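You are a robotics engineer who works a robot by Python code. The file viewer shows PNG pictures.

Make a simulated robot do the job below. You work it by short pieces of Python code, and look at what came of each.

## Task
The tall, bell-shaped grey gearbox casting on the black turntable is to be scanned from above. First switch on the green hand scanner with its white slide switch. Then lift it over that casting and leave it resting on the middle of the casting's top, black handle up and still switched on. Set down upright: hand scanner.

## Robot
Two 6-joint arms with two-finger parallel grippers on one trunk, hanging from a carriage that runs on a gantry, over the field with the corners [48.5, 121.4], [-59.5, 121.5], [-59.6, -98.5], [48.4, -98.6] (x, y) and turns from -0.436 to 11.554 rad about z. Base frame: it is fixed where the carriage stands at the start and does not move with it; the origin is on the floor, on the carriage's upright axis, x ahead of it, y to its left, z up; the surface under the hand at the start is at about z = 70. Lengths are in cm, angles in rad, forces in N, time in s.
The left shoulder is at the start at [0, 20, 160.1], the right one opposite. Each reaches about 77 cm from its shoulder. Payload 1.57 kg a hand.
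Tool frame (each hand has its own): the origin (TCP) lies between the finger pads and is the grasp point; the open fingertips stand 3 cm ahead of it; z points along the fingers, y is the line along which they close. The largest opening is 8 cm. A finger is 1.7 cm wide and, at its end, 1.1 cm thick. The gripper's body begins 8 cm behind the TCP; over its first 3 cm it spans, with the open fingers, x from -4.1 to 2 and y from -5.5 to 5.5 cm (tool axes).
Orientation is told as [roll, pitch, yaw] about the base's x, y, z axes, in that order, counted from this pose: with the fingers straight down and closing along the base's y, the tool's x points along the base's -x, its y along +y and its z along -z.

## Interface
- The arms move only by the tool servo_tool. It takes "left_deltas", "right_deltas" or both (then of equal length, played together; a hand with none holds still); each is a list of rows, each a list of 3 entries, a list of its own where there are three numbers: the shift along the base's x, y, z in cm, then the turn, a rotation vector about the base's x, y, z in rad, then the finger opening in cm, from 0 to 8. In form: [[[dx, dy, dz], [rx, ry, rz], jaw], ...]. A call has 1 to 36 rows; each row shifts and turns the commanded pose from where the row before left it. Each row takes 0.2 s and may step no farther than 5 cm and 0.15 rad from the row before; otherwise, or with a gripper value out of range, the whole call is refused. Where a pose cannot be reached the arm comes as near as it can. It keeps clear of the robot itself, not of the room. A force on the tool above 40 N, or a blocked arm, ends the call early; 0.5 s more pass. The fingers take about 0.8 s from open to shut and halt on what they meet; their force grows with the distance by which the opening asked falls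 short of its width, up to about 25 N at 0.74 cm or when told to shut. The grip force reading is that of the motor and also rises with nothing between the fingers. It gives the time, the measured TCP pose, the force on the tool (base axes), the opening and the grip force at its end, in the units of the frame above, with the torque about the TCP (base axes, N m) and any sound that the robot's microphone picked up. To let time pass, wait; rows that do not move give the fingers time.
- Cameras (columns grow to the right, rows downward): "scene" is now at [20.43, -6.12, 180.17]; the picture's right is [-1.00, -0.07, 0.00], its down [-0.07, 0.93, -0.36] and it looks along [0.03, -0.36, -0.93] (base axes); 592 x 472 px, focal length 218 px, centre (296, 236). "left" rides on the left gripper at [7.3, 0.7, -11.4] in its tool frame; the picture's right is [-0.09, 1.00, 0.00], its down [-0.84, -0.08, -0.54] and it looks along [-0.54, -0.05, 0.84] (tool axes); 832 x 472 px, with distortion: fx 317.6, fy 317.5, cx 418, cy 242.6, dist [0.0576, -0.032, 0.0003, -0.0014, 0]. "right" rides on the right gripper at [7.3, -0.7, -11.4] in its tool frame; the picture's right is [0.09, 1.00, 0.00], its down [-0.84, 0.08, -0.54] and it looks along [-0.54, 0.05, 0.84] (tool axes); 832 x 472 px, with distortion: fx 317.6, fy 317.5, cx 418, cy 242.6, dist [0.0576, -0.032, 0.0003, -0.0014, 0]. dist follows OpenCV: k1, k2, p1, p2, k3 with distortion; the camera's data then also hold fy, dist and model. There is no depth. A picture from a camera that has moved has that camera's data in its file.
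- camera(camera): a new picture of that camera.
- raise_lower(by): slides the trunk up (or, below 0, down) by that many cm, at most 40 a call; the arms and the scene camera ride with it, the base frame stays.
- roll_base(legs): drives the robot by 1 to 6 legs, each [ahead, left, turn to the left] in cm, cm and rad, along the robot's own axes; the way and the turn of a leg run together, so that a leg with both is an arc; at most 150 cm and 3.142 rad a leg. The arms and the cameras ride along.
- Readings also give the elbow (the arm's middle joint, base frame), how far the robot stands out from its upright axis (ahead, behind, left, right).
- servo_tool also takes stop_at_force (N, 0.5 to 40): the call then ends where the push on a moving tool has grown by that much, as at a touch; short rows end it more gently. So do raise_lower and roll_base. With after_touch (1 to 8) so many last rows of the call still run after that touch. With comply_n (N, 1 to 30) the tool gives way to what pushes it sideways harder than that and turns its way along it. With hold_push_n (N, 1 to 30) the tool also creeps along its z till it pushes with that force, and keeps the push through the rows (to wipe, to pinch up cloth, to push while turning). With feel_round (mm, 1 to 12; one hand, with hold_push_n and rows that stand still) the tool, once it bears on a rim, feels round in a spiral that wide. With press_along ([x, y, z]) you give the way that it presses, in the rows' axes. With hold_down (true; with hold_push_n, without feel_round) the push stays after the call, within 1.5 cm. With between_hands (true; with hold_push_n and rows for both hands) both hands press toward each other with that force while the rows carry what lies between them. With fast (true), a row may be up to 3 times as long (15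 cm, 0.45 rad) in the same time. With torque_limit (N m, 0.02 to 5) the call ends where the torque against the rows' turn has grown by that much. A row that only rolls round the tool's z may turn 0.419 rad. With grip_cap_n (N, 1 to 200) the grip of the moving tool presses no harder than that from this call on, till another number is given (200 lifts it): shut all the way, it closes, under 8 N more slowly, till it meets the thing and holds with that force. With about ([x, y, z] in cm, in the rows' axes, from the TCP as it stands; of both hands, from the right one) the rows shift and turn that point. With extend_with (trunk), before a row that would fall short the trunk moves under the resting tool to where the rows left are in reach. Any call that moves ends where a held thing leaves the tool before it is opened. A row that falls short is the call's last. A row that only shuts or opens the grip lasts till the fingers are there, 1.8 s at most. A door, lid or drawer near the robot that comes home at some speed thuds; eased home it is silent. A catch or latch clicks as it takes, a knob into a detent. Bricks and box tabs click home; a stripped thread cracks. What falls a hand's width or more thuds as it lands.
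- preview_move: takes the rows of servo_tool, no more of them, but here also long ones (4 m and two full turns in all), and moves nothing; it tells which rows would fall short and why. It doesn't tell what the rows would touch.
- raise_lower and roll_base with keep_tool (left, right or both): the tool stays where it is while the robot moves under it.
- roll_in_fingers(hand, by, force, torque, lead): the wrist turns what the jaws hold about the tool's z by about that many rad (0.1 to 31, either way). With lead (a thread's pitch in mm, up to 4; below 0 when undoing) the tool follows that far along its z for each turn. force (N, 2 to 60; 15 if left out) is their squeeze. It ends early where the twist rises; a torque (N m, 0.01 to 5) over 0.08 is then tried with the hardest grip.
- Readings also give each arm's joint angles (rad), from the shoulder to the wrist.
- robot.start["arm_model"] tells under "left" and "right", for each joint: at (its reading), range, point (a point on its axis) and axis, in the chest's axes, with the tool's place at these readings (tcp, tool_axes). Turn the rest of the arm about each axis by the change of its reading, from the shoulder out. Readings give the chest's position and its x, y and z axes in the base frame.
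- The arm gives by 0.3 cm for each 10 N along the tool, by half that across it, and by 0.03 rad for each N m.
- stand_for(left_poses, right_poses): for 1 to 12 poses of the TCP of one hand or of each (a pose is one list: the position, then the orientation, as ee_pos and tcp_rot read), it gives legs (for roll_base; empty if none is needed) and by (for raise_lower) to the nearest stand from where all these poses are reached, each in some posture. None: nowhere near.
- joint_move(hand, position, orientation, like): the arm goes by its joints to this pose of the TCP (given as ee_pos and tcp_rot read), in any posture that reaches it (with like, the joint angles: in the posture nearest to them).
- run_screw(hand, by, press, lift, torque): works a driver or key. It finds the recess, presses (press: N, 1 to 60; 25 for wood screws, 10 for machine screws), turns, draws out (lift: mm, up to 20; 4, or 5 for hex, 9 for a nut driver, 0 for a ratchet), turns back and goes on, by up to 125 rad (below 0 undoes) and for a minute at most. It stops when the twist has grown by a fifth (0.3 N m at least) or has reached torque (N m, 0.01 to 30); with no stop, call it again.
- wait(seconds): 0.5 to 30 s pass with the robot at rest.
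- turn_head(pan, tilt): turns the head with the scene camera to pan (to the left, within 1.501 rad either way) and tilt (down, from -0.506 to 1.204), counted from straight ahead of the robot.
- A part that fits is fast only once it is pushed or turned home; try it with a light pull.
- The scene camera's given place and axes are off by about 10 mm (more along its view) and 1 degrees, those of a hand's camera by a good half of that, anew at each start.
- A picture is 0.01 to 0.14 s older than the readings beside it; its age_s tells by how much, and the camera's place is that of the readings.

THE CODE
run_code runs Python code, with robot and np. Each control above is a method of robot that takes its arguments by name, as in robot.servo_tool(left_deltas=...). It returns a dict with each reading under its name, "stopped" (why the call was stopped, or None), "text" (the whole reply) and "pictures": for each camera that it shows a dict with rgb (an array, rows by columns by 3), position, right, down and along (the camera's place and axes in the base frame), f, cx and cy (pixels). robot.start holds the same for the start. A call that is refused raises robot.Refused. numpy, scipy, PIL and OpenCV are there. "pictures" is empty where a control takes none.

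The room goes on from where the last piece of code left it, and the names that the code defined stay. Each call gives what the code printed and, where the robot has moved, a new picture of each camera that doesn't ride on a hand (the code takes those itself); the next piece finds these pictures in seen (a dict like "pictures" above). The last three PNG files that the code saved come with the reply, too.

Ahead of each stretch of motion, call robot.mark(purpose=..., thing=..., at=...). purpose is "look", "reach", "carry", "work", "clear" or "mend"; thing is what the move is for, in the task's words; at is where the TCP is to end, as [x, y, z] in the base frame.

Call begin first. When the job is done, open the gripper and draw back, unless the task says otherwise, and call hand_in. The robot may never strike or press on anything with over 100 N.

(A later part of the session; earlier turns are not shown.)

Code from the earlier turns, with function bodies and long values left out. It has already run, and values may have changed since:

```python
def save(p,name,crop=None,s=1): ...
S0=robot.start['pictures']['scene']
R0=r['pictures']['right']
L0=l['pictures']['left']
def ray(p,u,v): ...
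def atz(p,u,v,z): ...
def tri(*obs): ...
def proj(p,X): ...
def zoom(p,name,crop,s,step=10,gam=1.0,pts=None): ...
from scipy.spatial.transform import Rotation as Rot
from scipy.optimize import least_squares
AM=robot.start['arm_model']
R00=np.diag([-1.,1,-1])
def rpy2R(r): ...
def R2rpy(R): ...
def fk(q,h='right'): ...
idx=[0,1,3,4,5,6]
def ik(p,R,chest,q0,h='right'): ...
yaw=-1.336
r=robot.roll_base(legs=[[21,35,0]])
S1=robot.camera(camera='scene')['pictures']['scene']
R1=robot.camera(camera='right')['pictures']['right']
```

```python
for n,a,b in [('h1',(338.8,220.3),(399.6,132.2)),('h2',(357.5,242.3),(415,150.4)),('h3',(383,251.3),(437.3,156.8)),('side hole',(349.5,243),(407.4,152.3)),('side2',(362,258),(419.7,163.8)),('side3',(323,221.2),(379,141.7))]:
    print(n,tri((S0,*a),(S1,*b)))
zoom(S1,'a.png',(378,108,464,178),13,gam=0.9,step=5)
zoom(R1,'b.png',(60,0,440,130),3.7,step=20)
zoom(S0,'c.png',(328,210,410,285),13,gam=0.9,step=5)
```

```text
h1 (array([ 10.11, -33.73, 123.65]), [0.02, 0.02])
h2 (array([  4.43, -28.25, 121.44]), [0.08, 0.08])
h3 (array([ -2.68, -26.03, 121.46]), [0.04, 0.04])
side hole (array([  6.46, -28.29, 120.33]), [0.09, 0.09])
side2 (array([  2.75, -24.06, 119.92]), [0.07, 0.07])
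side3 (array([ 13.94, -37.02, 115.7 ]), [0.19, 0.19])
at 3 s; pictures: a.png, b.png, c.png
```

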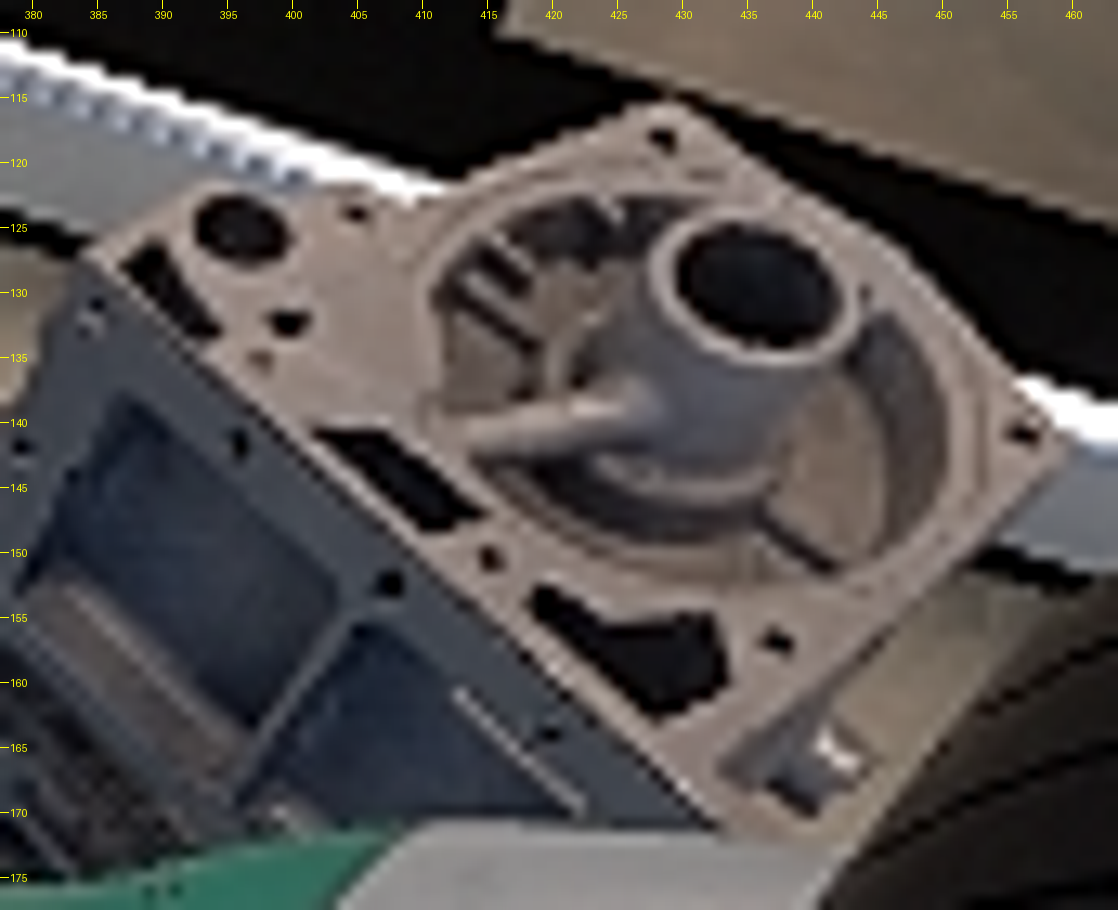

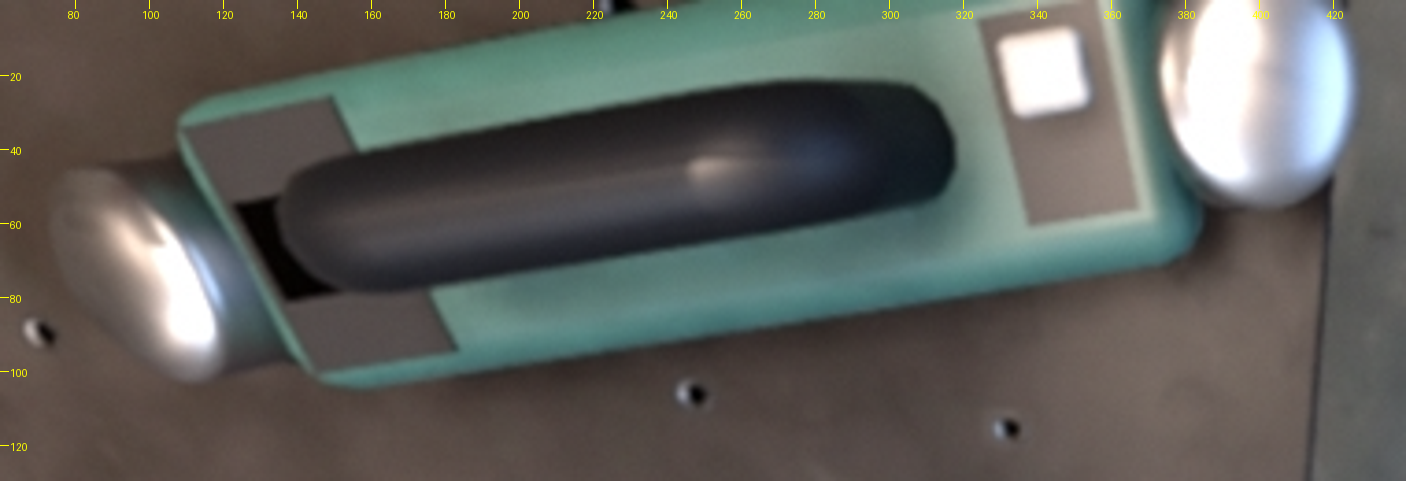

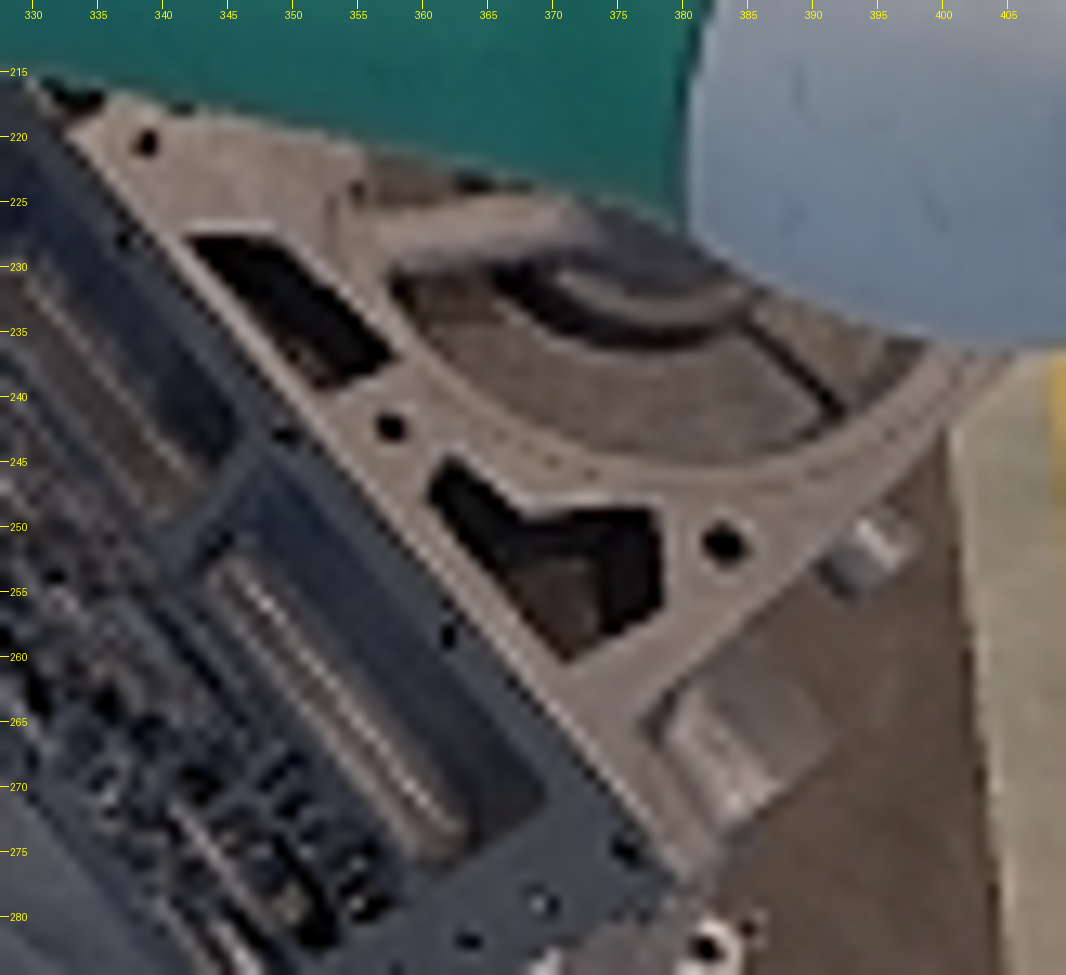

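```python
p=np.array(r['right_ee_pos']);Rr=rpy2R(r['right_tcp_rot'])
P1=(p,Rr); P0=(np.array(robot.start['right_ee_pos']),rpy2R(robot.start['right_tcp_rot']))
tips=[[x,y,z] for z in (3,0,-3) for y in(-3.975,3.975,-5.075,5.075) for x in (-.85,.85)]
uv=proj(R1,p+np.array(tips)@Rr.T)
print(np.c_[tips,uv])
zoom(R1,'a.png',(130,160,370,400),4.5,gam=0.6,pts=uv)
zoom(R1,'b.png',(460,170,700,410),4.5,gam=0.6,pts=uv)
for n,a,b in [('pl1',(602.3,230.3),(323.7,5)),('pl3',(597.8,256.5),(337.8,60.5)),('pl4',(619,254.5),(367.5,56)),('knob',(616,241),(341.8,19)),('d1',(445.5,244.3),(109,34.5)),('d2',(475.7,240.7),(149.3,25.5)),('d3',(477.5,274.5),(183.3,94)),('d4',(449,277.5),(145,100.5))]:
    print(n,tri((R0,*a),(R1,*b)))
```

```text
[[ -0.85  -3.98   3.   335.12 215.88]
 [  0.85  -3.98   3.   333.29 184.58]
 [ -0.85   3.98   3.   488.81 228.31]
 [  0.85   3.98   3.   496.23 198.64]
 [ -0.85  -5.08   3.   312.97 214.05]
 [  0.85  -5.08   3.   309.75 182.45]
 [ -0.85   5.08   3.   509.59 229.95]
 [  0.85   5.08   3.   518.24 200.44]
 [ -0.85  -3.98   0.   319.84 248.88]
 [  0.85  -3.98   0.   316.64 213.84]
 [ -0.85   3.98   0.   501.59 262.51]
 [  0.85   3.98   0.   511.26 229.59]
 [ -0.85  -5.08   0.   293.41 246.95]
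 [  0.85  -5.08   0.   288.24 211.48]
 [ -0.85   5.08   0.   526.1  264.38]
 [  0.85   5.08   0.   537.48 231.66]
 [ -0.85  -3.98  -3.   297.33 297.01]
 [  0.85  -3.98  -3.   291.53 257.52]
 [ -0.85   3.98  -3.   520.17 311.85]
 [  0.85   3.98  -3.   533.61 275.24]
 [ -0.85  -5.08  -3.   264.55 295.06]
 [  0.85  -5.08  -3.   255.69 255.  ]
 [ -0.85   5.08  -3.   550.1  314.06]
 [  0.85   5.08  -3.   566.11 277.72]]
pl1 (array([ 43.21, -18.23,  74.99]), [0.03, 0.03])
pl3 (array([ 47.4 , -17.16,  74.99]), [0.08, 0.08])
pl4 (array([ 46.81, -14.31,  74.87]), [0.0, 0.0])
knob (array([ 44.12, -16.48,  75.91]), [0.01, 0.01])
d1 (array([ 47.3 , -38.46,  75.04]), [0.08, 0.08])
d2 (array([ 46.31, -34.43,  75.01]), [0.03, 0.03])
d3 (array([ 52.09, -33.05,  74.97]), [0.02, 0.02])
d4 (array([ 53.07, -37.13,  74.97]), [0.06, 0.06])
at 3 s; pictures: a.png, b.png
```

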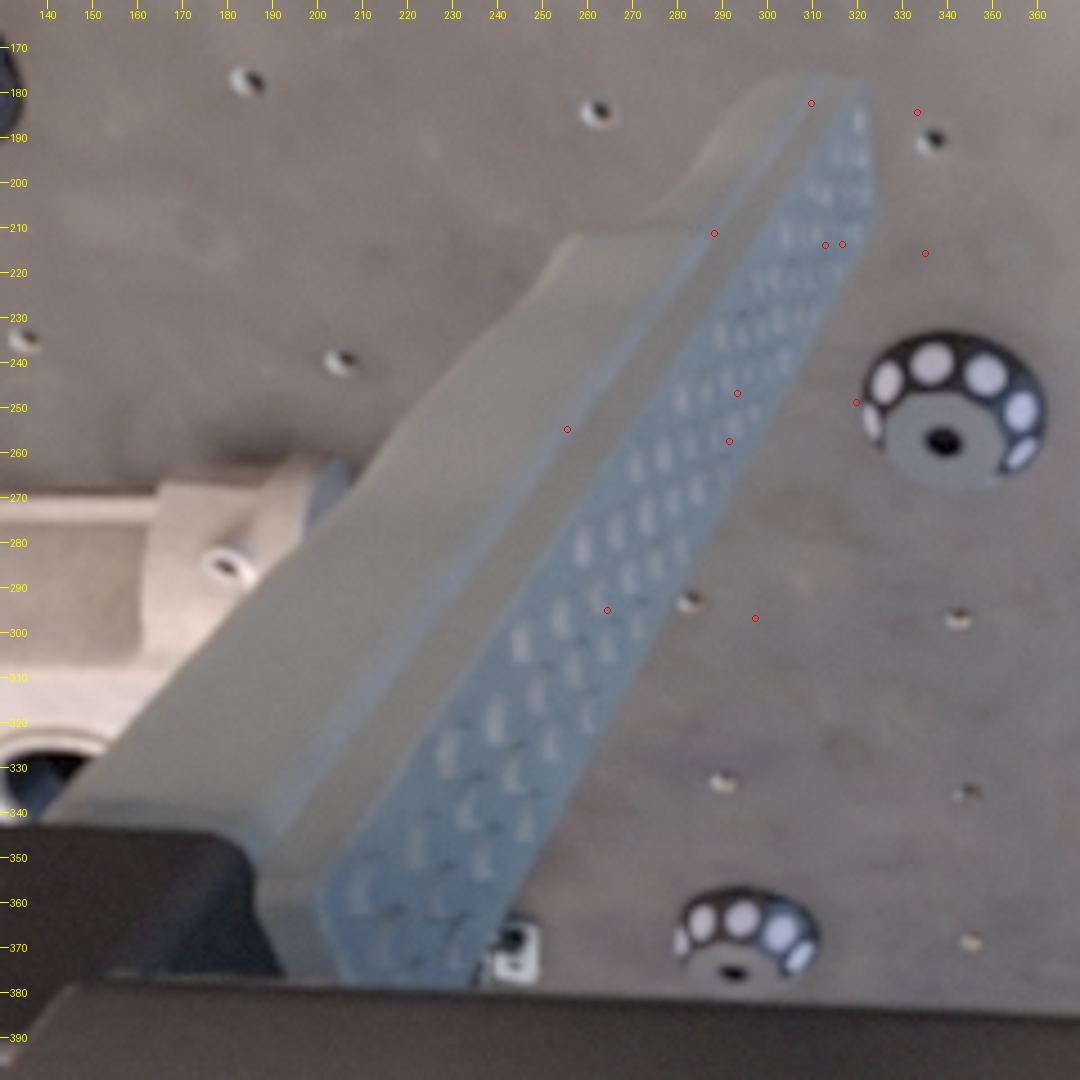

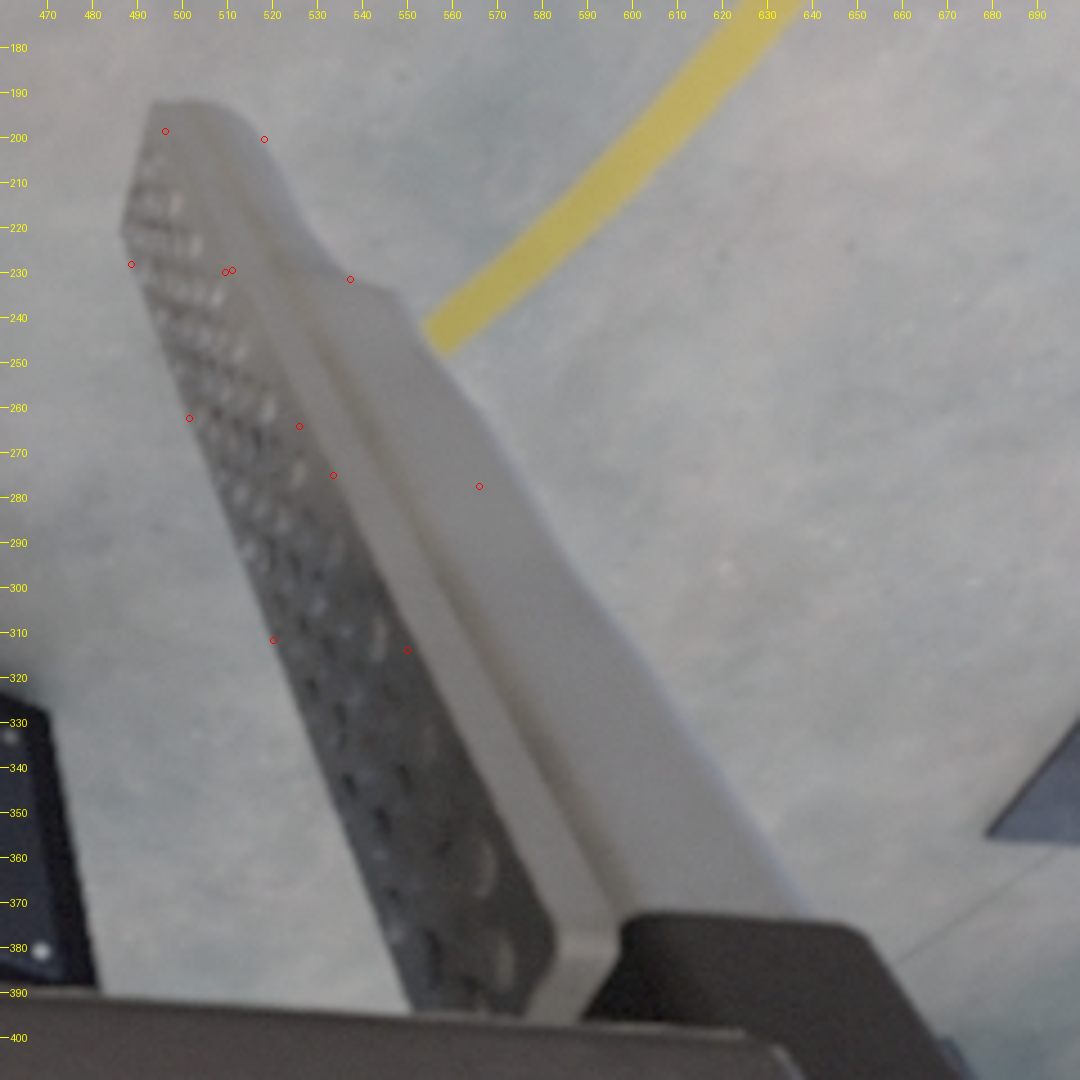

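```python
def RB(th,az,lean=0):
    a=np.array([np.cos(az),np.sin(az),0]);Z=np.array([0,0,1.])
    z=np.sin(th)*a-np.cos(th)*Z; x=np.cos(th)*a+np.sin(th)*Z
    return Rot.from_rotvec(a*lean).as_matrix()@np.c_[x,np.cross(z,x),z]
def pose(r): return np.array(r['right_ee_pos'],float),rpy2R(r['right_tcp_rot'])
def mkrows(p0,Ra,p1,Rb,n,j0,j1,via=None):
    w=Rot.from_matrix(Rb@Ra.T).as_rotvec(); t=np.linspace(0,1,n+1); s=0.5*t+0.5*(3*t**2-2*t**3)
    p0=np.array(p0,float);p1=np.array(p1,float)
    v=(p0+p1)/2 if via is None else np.array(via,float)
    P=[(1-k)**2*p0+2*k*(1-k)*v+k*k*p1 for k in s]
    return [[(P[i+1]-P[i]).tolist(),(w*(s[i+1]-s[i])).tolist(),float(j0+(j1-j0)*s[i+1])] for i in range(n)]
def sim(rows,p,R,ch,q,every=3):
    p=p.copy()
    for i,(d,w,j) in enumerate(rows):
        p=p+d;R=Rot.from_rotvec(w).as_matrix()@R
        q,e=ik(p,R,ch,q)
        if e>0.05 or i%every==0 or i==len(rows)-1: print(i,p,q,round(e,2))
    return q
az=np.arctan2(-0.970,0.243)
p,R=pose(r); ch=np.array(r['chest position']); q=r['right_joint angles']
rows=mkrows(p,R,[43.9,-14.5,102],RB(0.7,az),18,8,5.5)
q=sim(rows,p,R,ch,q)
print(robot.preview_move(right_deltas=rows)['text'])
ch2=ch+[0,0,-20]
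print('switch',ik(np.array([43.9,-14.5,77.5]),RB(0.6,az),ch2,q))
for ln in(-.3,.3): print('pinch',ln,RB(0.6,az,ln)[:,1],ik(np.array([44.9,-14.5,77.]),RB(0.6,az,ln),ch2,q))
for th in (1.0,1.1,1.2):
    print('th',th,'hover',ik(np.array([47.4,-26,88]),RB(th,az),ch2,q))
    for base in [(-25,40),(-25,45),(-35,40),(-35,35),(-45,35)]:
        print('  ',base,*ik(np.array([-3,-37,141]),RB(th,az),np.array([*base,163.5]),[1.2,.8,0,1.2,0,-.9,-2.8]),'|',*ik(np.array([-3,-37,141]),RB(th,-1.6),np.array([*base,163.5]),[1.2,.8,0,1.2,0,-.9,-2.8]))
```

```text
0 [ 51.49  -9.25 100.12] [ 0.65  0.69  0.    0.26 -0.03 -0.96 -0.68] 0.17
1 [ 51.17  -9.46 100.2 ] [ 0.64  0.69  0.    0.26 -0.07 -0.96 -0.72] 0.29
2 [ 50.8   -9.72 100.29] [ 0.63  0.69  0.    0.25 -0.12 -0.96 -0.77] 0.46
3 [ 50.37 -10.02 100.4 ] [ 0.61  0.69  0.    0.26 -0.17 -0.96 -0.81] 0.66
4 [ 49.91 -10.34 100.51] [ 0.6   0.68  0.    0.26 -0.23 -0.96 -0.87] 0.92
5 [ 49.42 -10.68 100.63] [ 0.59  0.67  0.    0.28 -0.3  -0.96 -0.92] 1.22
6 [ 48.9  -11.04 100.76] [ 0.57  0.64  0.    0.3  -0.36 -0.96 -0.99] 1.56
7 [ 48.36 -11.41 100.9 ] [ 0.56  0.61  0.    0.35 -0.43 -0.96 -1.06] 1.92
8 [ 47.82 -11.79 101.03] [ 0.55  0.53  0.    0.46 -0.48 -0.96 -1.15] 2.26
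9 [ 47.28 -12.16 101.16] [ 0.57  0.34  0.    0.79 -0.5  -0.96 -1.32] 2.29
10 [ 46.74 -12.53 101.3 ] [ 0.57  0.24  0.    0.95 -0.52 -0.96 -1.46] 1.89
11 [ 46.22 -12.89 101.43] [ 0.58  0.19  0.    1.04 -0.55 -0.96 -1.58] 1.31
12 [ 45.73 -13.23 101.55] [ 0.58  0.14  0.    1.11 -0.57 -0.96 -1.69] 0.65
15 [ 44.47 -14.11 101.86] [ 0.62  0.05  0.    1.22 -0.61 -0.85 -1.98] 0.0
17 [ 43.9 -14.5 102. ] [ 0.66  0.01  0.    1.25 -0.61 -0.77 -2.13] 0.0
right hand would fall short: row 4, 6, 7, 8, 9, 10, 11, 12, 13, 14, 15, 16 (row 4: joint 3 at its end (1 is at the shoulder); short by 0.6 cm and 0.105 rad; another posture of the arm reaches the last pose; with extend_with the robot looks for a place from which the rows are in reach)
switch (array([ 0.7 ,  0.13,  0.  ,  0.93, -0.58, -0.64, -2.12]), np.float64(3.071717592050383e-14))
pinch -0.3 [-0.93 -0.23  0.3 ] (array([ 0.54,  0.48,  0.  ,  0.25, -1.01, -0.73, -1.68]), np.float64(0.35137518962980235))
pinch 0.3 [-0.93 -0.23 -0.3 ] (array([ 0.86,  0.09,  0.  ,  0.92, -0.1 , -0.35, -2.5 ]), np.float64(1.8664996002420786e-13))
th 1.0 hover (array([ 0.79,  0.24,  0.  ,  0.98, -1.03, -0.52, -1.87]), np.float64(3.112161451614494e-11))
   (-25, 40) [ 1.15  0.6   0.    1.48 -0.17 -0.96 -2.97] 3.2772887334228447 | [ 1.06  0.65  0.    1.36 -0.54 -0.96 -2.58] 4.200835034297954
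   (-25, 45) [ 1.19  0.82  0.    1.18 -0.14 -0.96 -3.  ] 1.1961629761017745 | [ 1.09  0.89  0.    1.   -0.52 -0.96 -2.56] 1.779633018816021
   (-35, 40) [ 0.96  0.83  0.    1.13 -0.38 -0.96 -2.73] 1.7256854487835775 | [ 0.85  1.25  0.    0.29 -0.85 -0.96 -2.06] 2.341724235036784
   (-35, 35) [ 0.9   0.62  0.    1.42 -0.42 -0.96 -2.71] 3.79910044811753 | [ 0.83  0.7   0.    1.22 -0.74 -0.96 -2.33] 5.382399033176006
   (-45, 35) [ 0.73  1.    0.    0.81 -0.61 -0.96 -2.42] 1.1924270908118872 | [ 0.67  1.31  0.    0.15 -0.95 -0.96 -1.85] 0.5690617467649701
th 1.1 hover (array([ 0.78,  0.25,  0.  ,  0.87, -1.41, -0.49, -1.48]), np.float64(4.071225310113901e-10))
   (-25, 40) [ 1.15  0.58  0.    1.54 -0.19 -0.96 -2.96] 1.5846059587295012 | [ 1.04  0.62  0.    1.4  -0.59 -0.96 -2.55] 2.6336753934843937
   (-25, 45) [ 1.19  0.76  0.    1.26 -0.15 -0.93 -2.99] 4.231029306086581e-10 | [ 1.08  0.83  0.    1.11 -0.57 -0.96 -2.54] 0.43508655549504155
   (-35, 40) [ 0.95  0.78  0.    1.22 -0.41 -0.96 -2.72] 0.25291562074242047 | [ 0.86  0.91  0.    0.9  -0.82 -0.96 -2.24] 1.5711538776925198
   (-35, 35) [ 0.89  0.6   0.    1.47 -0.47 -0.96 -2.69] 2.1714351147886024 | [ 0.81  0.67  0.    1.25 -0.82 -0.96 -2.29] 3.9965399772009165
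   (-45, 35) [ 0.72  0.91  0.    0.95 -0.67 -0.96 -2.42] 0.09232601466738449 | [ 0.65  1.25  0.    0.21 -1.07 -0.96 -1.77] 0.3490435455781047
th 1.2 hover (array([ 0.76,  0.29,  0.  ,  0.69, -1.83, -0.54, -1.04]), np.float64(1.632704380679046e-10))
   (-25, 40) [ 1.14  0.55  0.    1.58 -0.21 -0.95 -2.95] 3.4038689527149856e-12 | [ 1.02  0.6   0.    1.43 -0.66 -0.96 -2.52] 1.0616872188947029
   (-25, 45) [ 1.19  0.71  0.    1.29 -0.18 -0.8  -2.96] 7.979128925597195e-13 | [ 1.07  0.78  0.    1.14 -0.66 -0.89 -2.48] 1.4047940983017349e-11
   (-35, 40) [ 0.94  0.72  0.    1.25 -0.48 -0.86 -2.67] 6.963183236352897e-15 | [ 0.84  0.85  0.    0.97 -0.9  -0.96 -2.2 ] 0.3702304907755507
   (-35, 35) [ 0.87  0.58  0.    1.5  -0.52 -0.96 -2.66] 0.5318651037889454 | [ 0.79  0.65  0.    1.27 -0.91 -0.96 -2.24] 2.6301788725236483
   (-45, 35) [ 0.71  0.86  0.    0.98 -0.78 -0.88 -2.33] 2.8412339990540533e-10 | [ 0.63  1.19  0.    0.25 -1.2  -0.95 -1.68] 0.3330671575009915
at 3 s; pictures: scene
```

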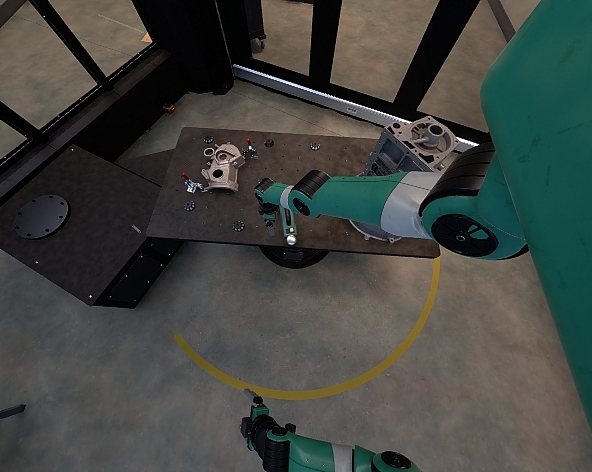

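```python
def jrows(r,p1,R1_,n,j0,j1,qg=None):
    p0,Ra=pose(r); ch=np.array(r['chest position']); q0=np.array(r['right_joint angles'])
    q1,e=ik(np.array(p1,float),R1_,ch,q0 if qg is None else qg); print('goal q',q1,round(e,2))
    t=np.linspace(0,1,n+1); s=0.5*t+0.5*(3*t**2-2*t**3)
    F=[fk(q0+(q1-q0)*k)[:2] for k in s]
    e0=p0-(F[0][0]+ch); e1=np.array(p1)-(F[-1][0]+ch)
    P=[f[0]+ch+e0*(1-k)+e1*k for f,k in zip(F,s)]; Rs=[f[1] for f in F]; Rs[0]=Ra; Rs[-1]=R1_
    return [[(P[i+1]-P[i]).tolist(),Rot.from_matrix(Rs[i+1]@Rs[i].T).as_rotvec().tolist(),float(j0+(j1-j0)*s[i+1])] for i in range(n)],np.array(P)
rows,P=jrows(r,[44.9,-13.8,103.5],RB(0.7,az),18,8,6,[.66,0,0,1.25,-.6,-.8,-2.1])
print(P[::3], max(np.linalg.norm(x[1]) for x in rows))
pv=robot.preview_move(right_deltas=rows);print(pv['text'])
if 'fall short' not in pv['text']:
    robot.mark(purpose='reach',thing='white slide switch of the hand scanner',at=[45.2,-14.2,78])
    r=robot.servo_tool(right_deltas=rows); print(r['text'])
    R2=robot.camera(camera='right')['pictures']['right']; P2=pose(r)
    S2=robot.camera(camera='scene')['pictures']['scene']
    save(R2,'b.png',None,1.5)
```

```text
goal q [ 0.61 -0.    0.    1.33 -0.59 -0.85 -2.14] 0.0
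[[ 51.74  -9.07 100.06]
 [ 51.2  -10.05  99.16]
 [ 50.27 -11.3   98.48]
 [ 48.99 -12.45  98.64]
 [ 47.48 -13.26  99.85]
 [ 46.   -13.67 101.75]
 [ 44.9  -13.8  103.5 ]] 0.1346300519563253
right hand would fall short: row 6, 7, 8, 9, 10, 11, 12, 13, 14, 15, 16, 17, 18 (row 6: joint 3 at its end (1 is at the shoulder); short by 0.6 cm and 0.122 rad; another posture of the arm reaches the last pose; with extend_with the robot looks for a place from which the rows are in reach)
at 3 s; pictures: scene
```

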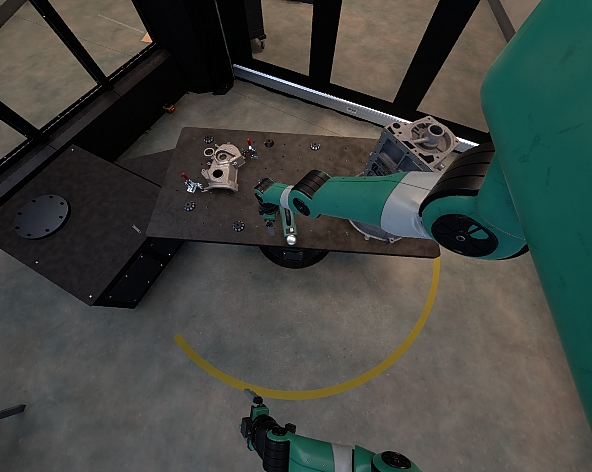

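```python
robot.mark(purpose='reach',thing='white slide switch of the hand scanner',at=[45.2,-14.2,78])
r=robot.joint_move(hand='right',position=[44.9,-13.8,102.5],orientation=R2rpy(RB(0.7,az)).tolist(),like=[0.61,0,0,1.28,-0.6,-0.82,-2.12])
print(r['text'])
R2=robot.camera(camera='right')['pictures']['right']; P2=pose(r)
S2=robot.camera(camera='scene')['pictures']['scene']
save(R2,'b.png',None,1.5)
```

```text
time: 4.6
left_ee_pos: [52.83, 54.86, 99.89]
left_tcp_rot: [0.0, -0.498, 0.0]
left_contact_force: [-0.7, -0.6, -0.1]
left_torque: [0.01, 0.0, 0.01]
left_opening: 8.02
left_finger_force: 0.1
left_joint angles: [0.0, -0.119, 0.0, 1.403, 0.0, -0.784, 0.0]
left_elbow: [20.54, 54.68, 129.5]
right_ee_pos: [44.86, -13.62, 102.42]
right_tcp_rot: [0.002, 0.698, 1.822]
right_contact_force: [0.4, -0.9, 0.2]
right_torque: [0.0, 0.01, -0.02]
right_opening: 7.95
right_finger_force: 0.0
right_joint angles: [0.616, 0.01, 0.0, 1.26, -0.62, -0.803, -2.107]
right_elbow: [23.85, 12.75, 129.51]
trunk travel left (down, up): [-60.0, 3.6]
robot x, y, heading: [20.72, 34.89, 0.002]
stands out: [34.3, 9.4, 26.3, 52.2]
chest position: [20.82, 34.76, 160.0]
chest axes: [[1.0, 0.0, 0.0], [0.0, 1.0, 0.0], [0.0, 0.0, 1.0]]
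head pan, tilt: [-1.499, 1.201]
at 5 s; pictures: scene, b.png
```

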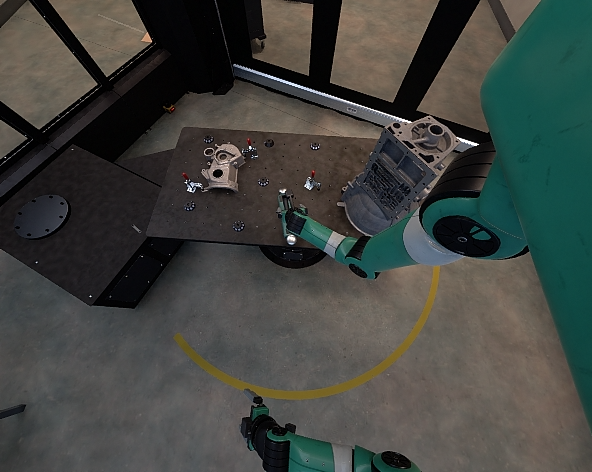

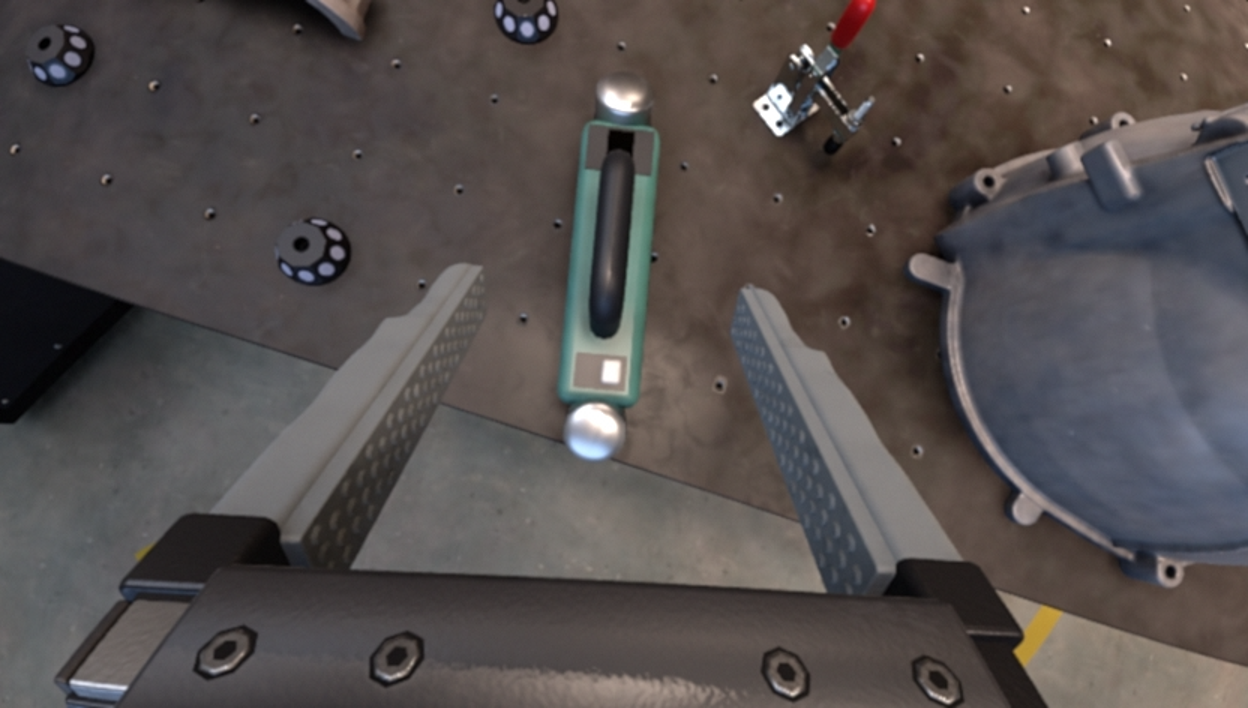

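```python
r=robot.raise_lower(by=-22)
print(r['text'])
R3=robot.camera(camera='right')['pictures']['right']; P3=pose(r)
S3=robot.camera(camera='scene')['pictures']['scene']
save(R3,'b.png',None,1.5)
zoom(R3,'a.png',(320,130,500,330),5.5)
zoom(R2,'c.png',(350,40,460,315),4.5)
```

```text
time: 8.0
left_ee_pos: [52.94, 54.86, 78.09]
left_tcp_rot: [0.0, -0.5, 0.0]
left_contact_force: [0.0, 0.7, 0.1]
left_torque: [0.0, -0.01, -0.02]
left_opening: 8.02
left_finger_force: 0.0
left_joint angles: [0.0, -0.12, 0.0, 1.403, 0.0, -0.784, 0.0]
left_elbow: [20.53, 54.93, 107.7]
right_ee_pos: [44.94, -13.79, 80.59]
right_tcp_rot: [-0.003, 0.699, 1.817]
right_contact_force: [0.3, 0.2, -0.5]
right_torque: [-0.01, 0.02, -0.01]
right_opening: 7.95
right_finger_force: 0.0
right_joint angles: [0.618, 0.012, 0.0, 1.258, -0.62, -0.803, -2.101]
right_elbow: [24.04, 12.61, 107.86]
trunk travel left (down, up): [-38.0, 25.6]
robot x, y, heading: [20.72, 34.89, 0.002]
stands out: [34.3, 9.4, 26.3, 52.3]
chest position: [20.83, 34.75, 138.12]
chest axes: [[1.0, 0.0, 0.0], [0.0, 1.0, 0.0], [0.0, 0.0, 1.0]]
head pan, tilt: [-1.499, 1.201]
at 8 s; pictures: scene, b.png, a.png, c.png
```

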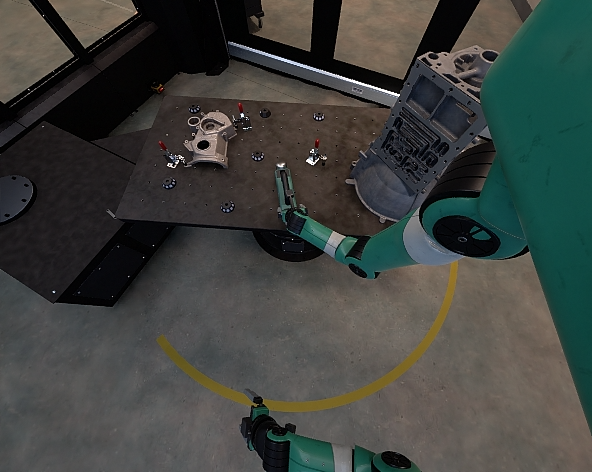

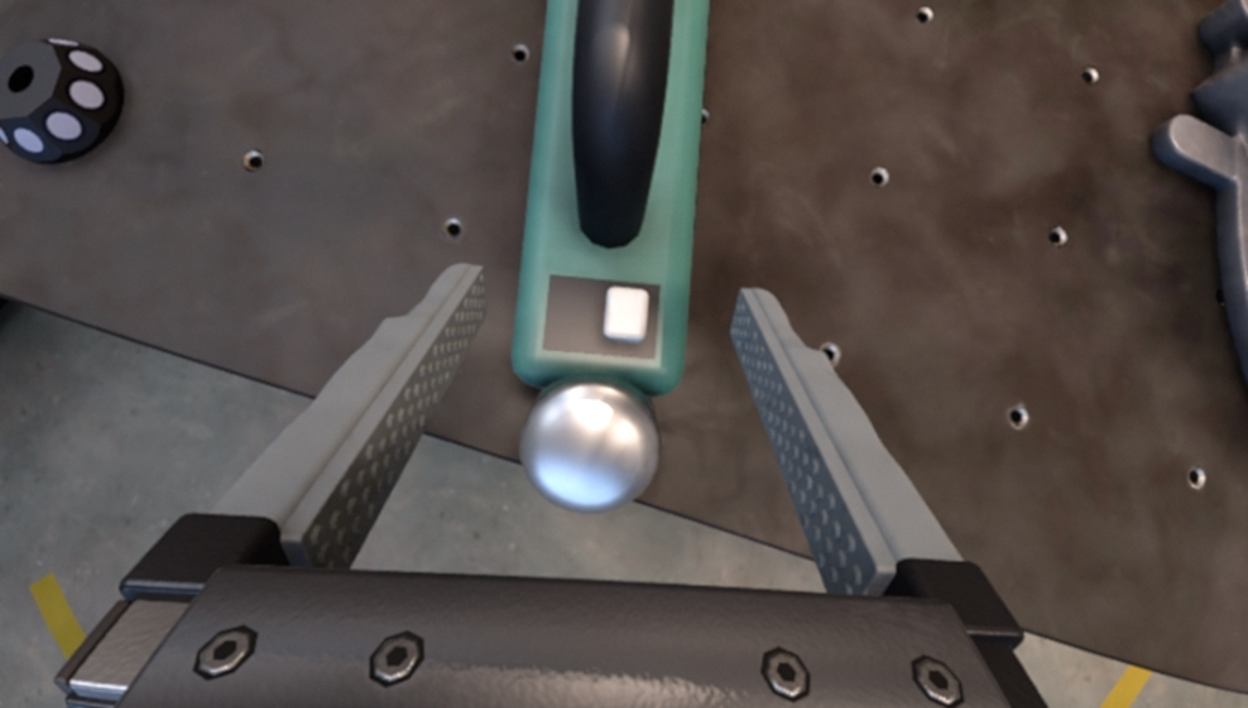

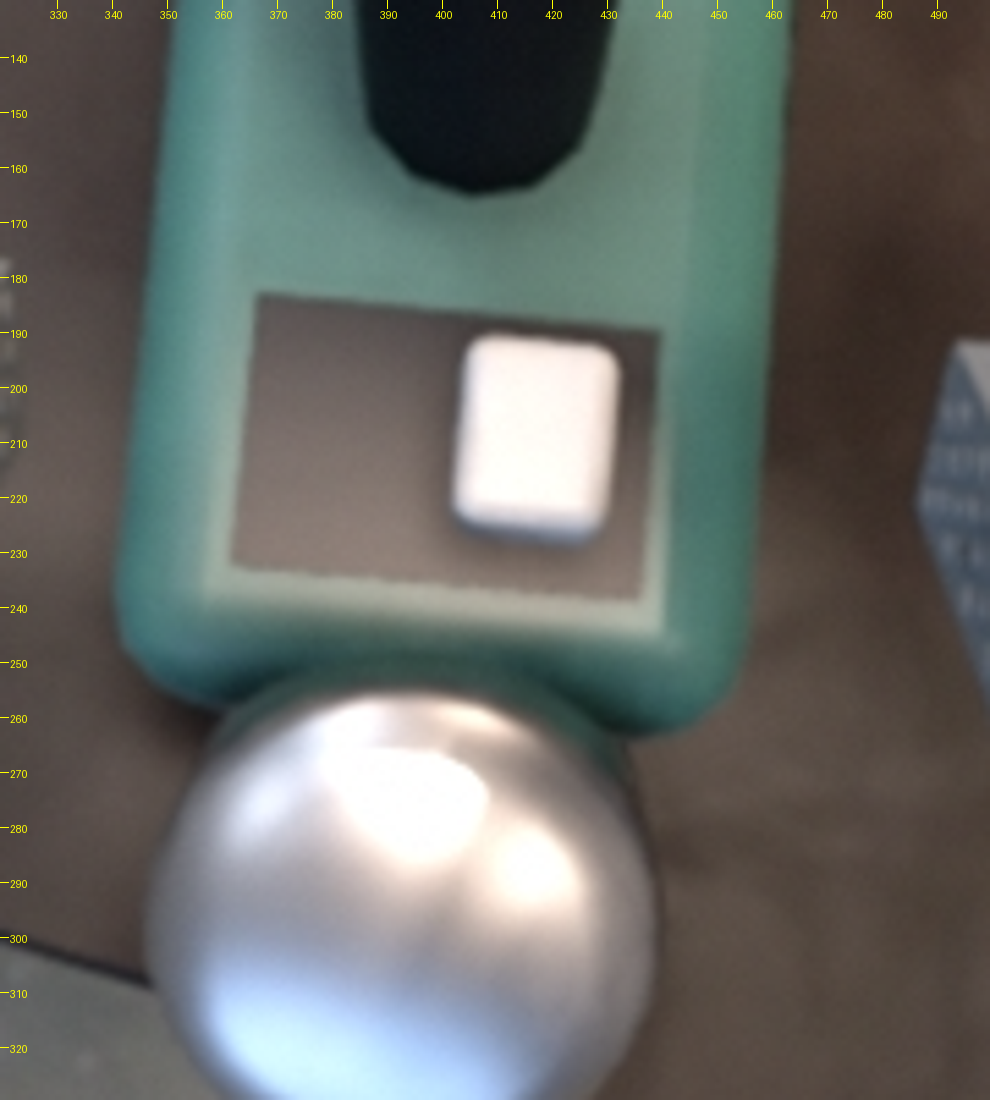

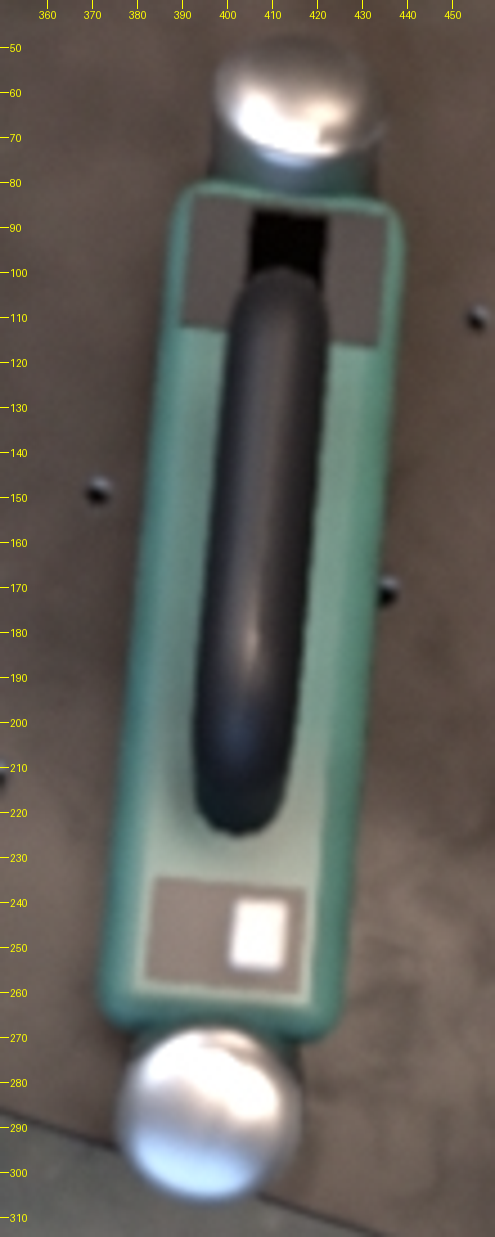

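```python
def u15(u,v): return ((u+.5)/1.5-.5,(v+.5)/1.5-.5)
PIC={'R0':R0,'R1':R1,'R2':R2,'R3':R3,'L0':L0,'S0':S0,'S2':S2,'S3':S3}
holes={'R0':[(699,57),(834,70),(968,82),(677,201),(794,210),(910,219),(661,307),(558,299),(556,384),(639,458),(723,464),(632,515),(709,519),(559,41),(414,23),(433,176),(468,447),(554,510),(475,506),(461,377)],
'R1':[(370,160),(498,174),(106,134),(44,247),(278,267),(394,277),(506,286),(97,345),(204,353),(308,360),(514,446),(426,440)],
'R2':[(621,45),(713,78),(684,165),(777,198),(871,230),(844,322),(720,385),(917,451),(523,318),(422,284),(558,224),(459,189),(358,154),(255,119),(494,98),(396,63),(298,28),(210,213),(897,142),(920,58),(1007,89),(154,85),(107,179)],
'R3':[(520,53),(253,160),(454,228),(879,177),(925,15),(1090,75),(1058,236),(1018,416),(1196,478),(830,354)]}
cl=[]
for k,v in holes.items():
    for uv in v:
        uv=u15(*uv); X=atz(PIC[k],*uv,70.3)
        for c_ in cl:
            if np.linalg.norm(c_[0]-X)<3: c_[1][k]=uv;break
        else: cl.append((X,{k:uv}))
OBS={f'hole{i}':c_[1] for i,c_ in enumerate(cl) if len(c_[1])>1}
OBS.update({
'pl1':{'R0':(602.3,230.3),'R1':(323.7,5),'R2':(417.3,237.3),'R3':(440,189.7),'L0':(89.8,117.5)},
'pl2':{'R0':(625.5,227.8),'R2':(415.7,259.8),'R3':(436.2,238.8),'L0':(107.8,110)},
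'pl3':{'R0':(597.8,256.5),'R1':(337.8,60.5),'R2':(383.6,234.3),'R3':(366.2,182.7),'L0':(130,144)},
'pl4':{'R0':(619,254.5),'R1':(367.5,56),'R2':(381.5,257),'R3':(361.2,232.5),'L0':(147,137.7)},
'knob':{'R0':(616,241),'R1':(341.8,19),'R2':(407,247),'R3':(417,208.3),'L0':(108,128.5),'S0':(241,294.7)},
'd1':{'R0':(445.5,244.3),'R1':(109,34.5),'R2':(435,87)},
'd2':{'R0':(475.7,240.7),'R1':(149.3,25.5),'R2':(433.2,116.5)},
'd3':{'R0':(477.5,274.5),'R1':(183.3,94),'R2':(389.5,112)},
'd4':{'R0':(449,277.5),'R1':(145,100.5),'R2':(392.3,82.5)},
'mA':{'R0':u15(556,466),'R1':u15(144,266),'L0':(47.5,212.5)},
'mB':{'R0':u15(790,538),'R1':(339.3,257.5),'R2':u15(301,244),'R3':u15(20,77),'L0':(242.7,230.3)},
})
def corr(p,x):
    B=np.c_[p['right'],p['down'],p['along']]; U,_,V=np.linalg.svd(B);B=U@V
    q=dict(p); q['position']=np.array(p['position'])+B@x[:3]; B2=B@Rot.from_rotvec(x[3:6]).as_matrix()
    q['right'],q['down'],q['along']=B2.T; return q
FT=np.array([[.85,-3.975,3],[-.85,-3.975,3],[.85,3.975,3],[-.85,3.975,3]]);FUV=np.array([(322,177.5),(324.5,209),(493.5,192),(486.3,222)])
def BA():
    names=list(OBS); pk=list(PIC); ci={'R':0,'L':1,'S':2}
    X0=np.array([tri(*[(PIC[k],*uv) for k,uv in OBS[n].items()])[0] for n in names])
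    def cams(x): return {k:corr(PIC[k],x[6*ci[k[0]]:6*ci[k[0]]+6]+x[18+6*i:24+6*i]) for i,k in enumerate(pk)}
    o=18+6*len(pk)
    byc={k:([i for i,n in enumerate(names) if k in OBS[n]],np.array([OBS[n][k] for n in names if k in OBS[n]])) for k in pk}
    hi=[i for i,n in enumerate(names) if n.startswith('hole')]
    def f(x):
        C=cams(x); X=x[o:].reshape(-1,3); res=[]
        for k in pk:
            ii,uv=byc[k]
            if len(ii): res.append(((proj(C[k],X[ii])-uv)/np.array([1.2 if i in hi else .5 for i in ii])[:,None]).ravel())
        res.append(((proj(corr(R3,x[:6]),P3[0]+FT@P3[1].T)-FUV)/1.5).ravel())
        res.append(x[:18]/np.array([.4,.4,.7,.008,.008,.008]*2+[.7,.7,1.3,.013,.013,.013]))
        res.append(x[18:o]/np.array([.1,.1,.1,.002,.002,.002]*len(pk)))
        res.append((X[hi,2]-X[hi,2].mean())/0.1)
        return np.concatenate(res)
    s=least_squares(f,np.r_[np.zeros(o),X0.ravel()],loss='soft_l1',x_scale='jac')
    print('rms',np.sqrt(np.mean(s.fun**2)).round(2),'mounts',[np.r_[s.x[6*i:6*i+3],np.degrees(s.x[6*i+3:6*i+6])] for i in range(3)])
    return cams(s.x),dict(zip(names,s.x[o:].reshape(-1,3))),s.x[:18].reshape(3,6)
C,X,MT=BA()
for n in X:
    if not n.startswith('hole'): print(n,X[n])
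print('table z',np.mean([X[n][2] for n in X if n.startswith('hole')]),len(X))
print(proj(corr(R3,MT[0]),P3[0]+FT@P3[1].T)-FUV)
```

```text
rms 0.39 mounts [array([ 0.29,  0.16,  0.74, -0.49,  0.08,  0.08]), array([-0.07, -0.06,  0.96, -0.55, -0.23, -0.84]), array([ 0.27, -0.03,  0.24,  0.1 ,  0.77, -0.12])]
pl1 [ 44.05 -17.77  74.69]
pl2 [ 43.36 -14.9   74.66]
pl3 [ 48.29 -16.72  74.73]
pl4 [ 47.61 -13.86  74.64]
knob [ 44.96 -16.02  75.64]
d1 [ 48.17 -37.99  74.62]
d2 [ 47.17 -33.95  74.6 ]
d3 [ 52.9  -32.56  74.61]
d4 [ 53.89 -36.64  74.6 ]
mA [ 64.6  -48.41  71.64]
mB [ 74.59 -18.45  71.72]
table z 69.64413860539845 35
[[-0.03 -0.86]
 [ 0.22  0.9 ]
 [-0.09 -0.9 ]
 [-0.45  0.5 ]]
at 8 s; pictures: none, as the robot has not moved
```

```python
O=(X['pl1']+X['pl2']+X['pl3']+X['pl4'])/4; D=(X['d1']+X['d2']+X['d3']+X['d4'])/4
av=D-O;av[2]=0;print(np.linalg.norm(av));av/=np.linalg.norm(av);az=np.arctan2(av[1],av[0]);Z=np.array([0,0,1.]);cv=np.cross(Z,av)
SF=np.c_[cv,av,Z]
def loc(P): return (np.array(P)-O)@SF
print(O,av,cv)
print('body sides',loc(atz(C['R3'],342.5,210,73.5)),loc(atz(C['R3'],457.8,220,73.5)),'knob sides',loc(atz(C['R3'],403,208,75.5)),loc(atz(C['R3'],431.3,210,75.5)))
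def tcp_for(K,R,w): return O+SF@np.array(K)-R@np.array([-.85,w/2,3])
Rs=RB(0.62,az,-0.33)
ch=np.array(r['chest position']);q=r['right_joint angles']
pa=tcp_for([-2.35,-0.2,0.28],Rs,6.8); pb=tcp_for([0.05,-0.2,0.28],Rs,3.6)
print(pa,pb,ik(pa,Rs,ch,q),ik(pb,Rs,ch,q))
p,R=pose(r)
rows=mkrows(p,R,pa,Rs,8,7.95,6.8)
rows2=mkrows(pa,Rs,pb,Rs,10,6.8,3.6)
sim(rows+rows2,p,R,ch,q)
print(robot.preview_move(right_deltas=rows+rows2)['text'])
```

```text
20.033324767671857
[ 45.83 -15.81  74.68] [ 0.23 -0.97  0.  ] [ 0.97  0.23 -0.  ]
body sides [ 3.63 -0.04 -1.18] [-3.61 -0.01 -1.18] knob sides [-0.1  -0.02  0.82] [-1.71  0.02  0.82]
[ 47.3  -14.17  76.64] [ 48.16 -13.96  77.16] (array([ 0.48,  0.53,  0.  ,  0.25, -0.98, -0.81, -1.69]), np.float64(0.6006242814040175)) (array([ 0.46,  0.54,  0.  ,  0.25, -0.96, -0.83, -1.69]), np.float64(0.5919871066468996))
0 [ 45.14 -13.82  80.26] [ 0.6   0.04  0.    1.22 -0.64 -0.82 -2.09] 0.0
3 [ 46.12 -13.98  78.61] [ 0.53  0.19  0.    0.96 -0.75 -0.89 -1.99] 0.0
6 [ 47.1  -14.14  76.97] [ 0.48  0.52  0.    0.25 -0.99 -0.8  -1.66] 0.03
7 [ 47.3  -14.17  76.64] [ 0.48  0.53  0.    0.25 -0.98 -0.81 -1.69] 0.6
8 [ 47.36 -14.16  76.67] [ 0.48  0.53  0.    0.25 -0.98 -0.81 -1.69] 0.6
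9 [ 47.43 -14.14  76.72] [ 0.48  0.53  0.    0.25 -0.97 -0.81 -1.69] 0.6
10 [ 47.52 -14.12  76.77] [ 0.47  0.53  0.    0.25 -0.97 -0.81 -1.69] 0.6
11 [ 47.62 -14.09  76.83] [ 0.47  0.53  0.    0.25 -0.97 -0.82 -1.69] 0.6
12 [ 47.73 -14.07  76.9 ] [ 0.47  0.53  0.    0.25 -0.97 -0.82 -1.69] 0.59
13 [ 47.84 -14.04  76.96] [ 0.47  0.54  0.    0.25 -0.97 -0.82 -1.69] 0.59
14 [ 47.94 -14.02  77.02] [ 0.47  0.54  0.    0.25 -0.96 -0.82 -1.69] 0.59
15 [ 48.03 -13.99  77.08] [ 0.46  0.54  0.    0.25 -0.96 -0.83 -1.69] 0.59
16 [ 48.11 -13.97  77.12] [ 0.46  0.54  0.    0.25 -0.96 -0.83 -1.69] 0.59
17 [ 48.16 -13.96  77.16] [ 0.46  0.54  0.    0.25 -0.96 -0.83 -1.69] 0.59
right hand would fall short: row 8 (row 8: the arm is stretched; short by 0.5 cm and 0.035 rad; the last pose is in reach with the trunk moved by -10.0 cm; with extend_with the robot looks for a place from which the rows are in reach)
at 8 s; pictures: scene
```

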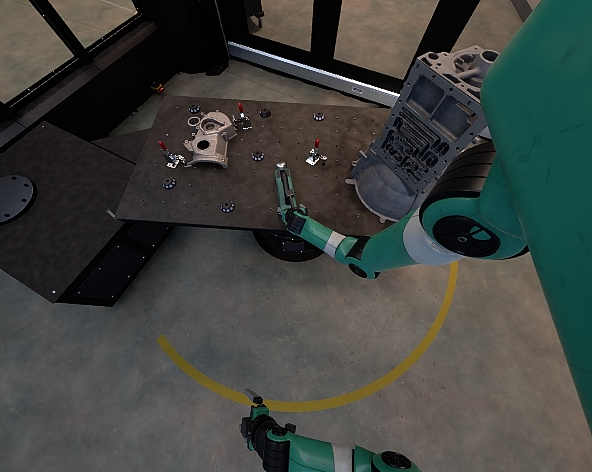

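```python
for dz in (-1,-1.5,-2,-2.5):
  for th in (0.7,0.8):
    for ln in (-0.3,):
        Rs=RB(th,az,ln); pa=tcp_for([-2.35,-0.3,0.28],Rs,6.8); pb=tcp_for([0.05,-0.3,0.28],Rs,3.6)
        a_,e=ik(pa,Rs,ch+[0,0,dz],q); b_,e2=ik(pb,Rs,ch+[0,0,dz],q)
        print(dz,th,ln,a_,round(e,2),b_,round(e2,2))
```

```text
-1 0.7 -0.3 [ 0.45  0.39  0.    0.51 -0.98 -0.88 -1.71] 0.0 [ 0.43  0.41  0.    0.51 -0.97 -0.9  -1.72] 0.0
-1 0.8 -0.3 [ 0.41  0.46  0.    0.25 -1.25 -0.83 -1.39] 0.01 [ 0.39  0.47  0.    0.27 -1.21 -0.85 -1.42] 0.0
-1.5 0.7 -0.3 [ 0.45  0.35  0.    0.61 -0.94 -0.92 -1.78] 0.0 [ 0.43  0.37  0.    0.61 -0.93 -0.94 -1.78] 0.0
-1.5 0.8 -0.3 [ 0.41  0.36  0.    0.5  -1.13 -0.88 -1.57] 0.0 [ 0.39  0.37  0.    0.5  -1.11 -0.9  -1.58] 0.0
-2 0.7 -0.3 [ 0.45  0.32  0.    0.69 -0.91 -0.94 -1.83] 0.0 [ 0.43  0.34  0.    0.67 -0.91 -0.96 -1.83] 0.07
-2 0.8 -0.3 [ 0.41  0.32  0.    0.6  -1.08 -0.91 -1.64] 0.0 [ 0.39  0.33  0.    0.6  -1.07 -0.93 -1.65] 0.0
-2.5 0.7 -0.3 [ 0.45  0.3   0.    0.74 -0.9  -0.96 -1.86] 0.16 [ 0.44  0.33  0.    0.7  -0.9  -0.96 -1.84] 0.45
-2.5 0.8 -0.3 [ 0.41  0.29  0.    0.68 -1.05 -0.93 -1.69] 0.0 [ 0.39  0.3   0.    0.68 -1.04 -0.95 -1.7 ] 0.0
at 8 s; pictures: none, as the robot has not moved
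```

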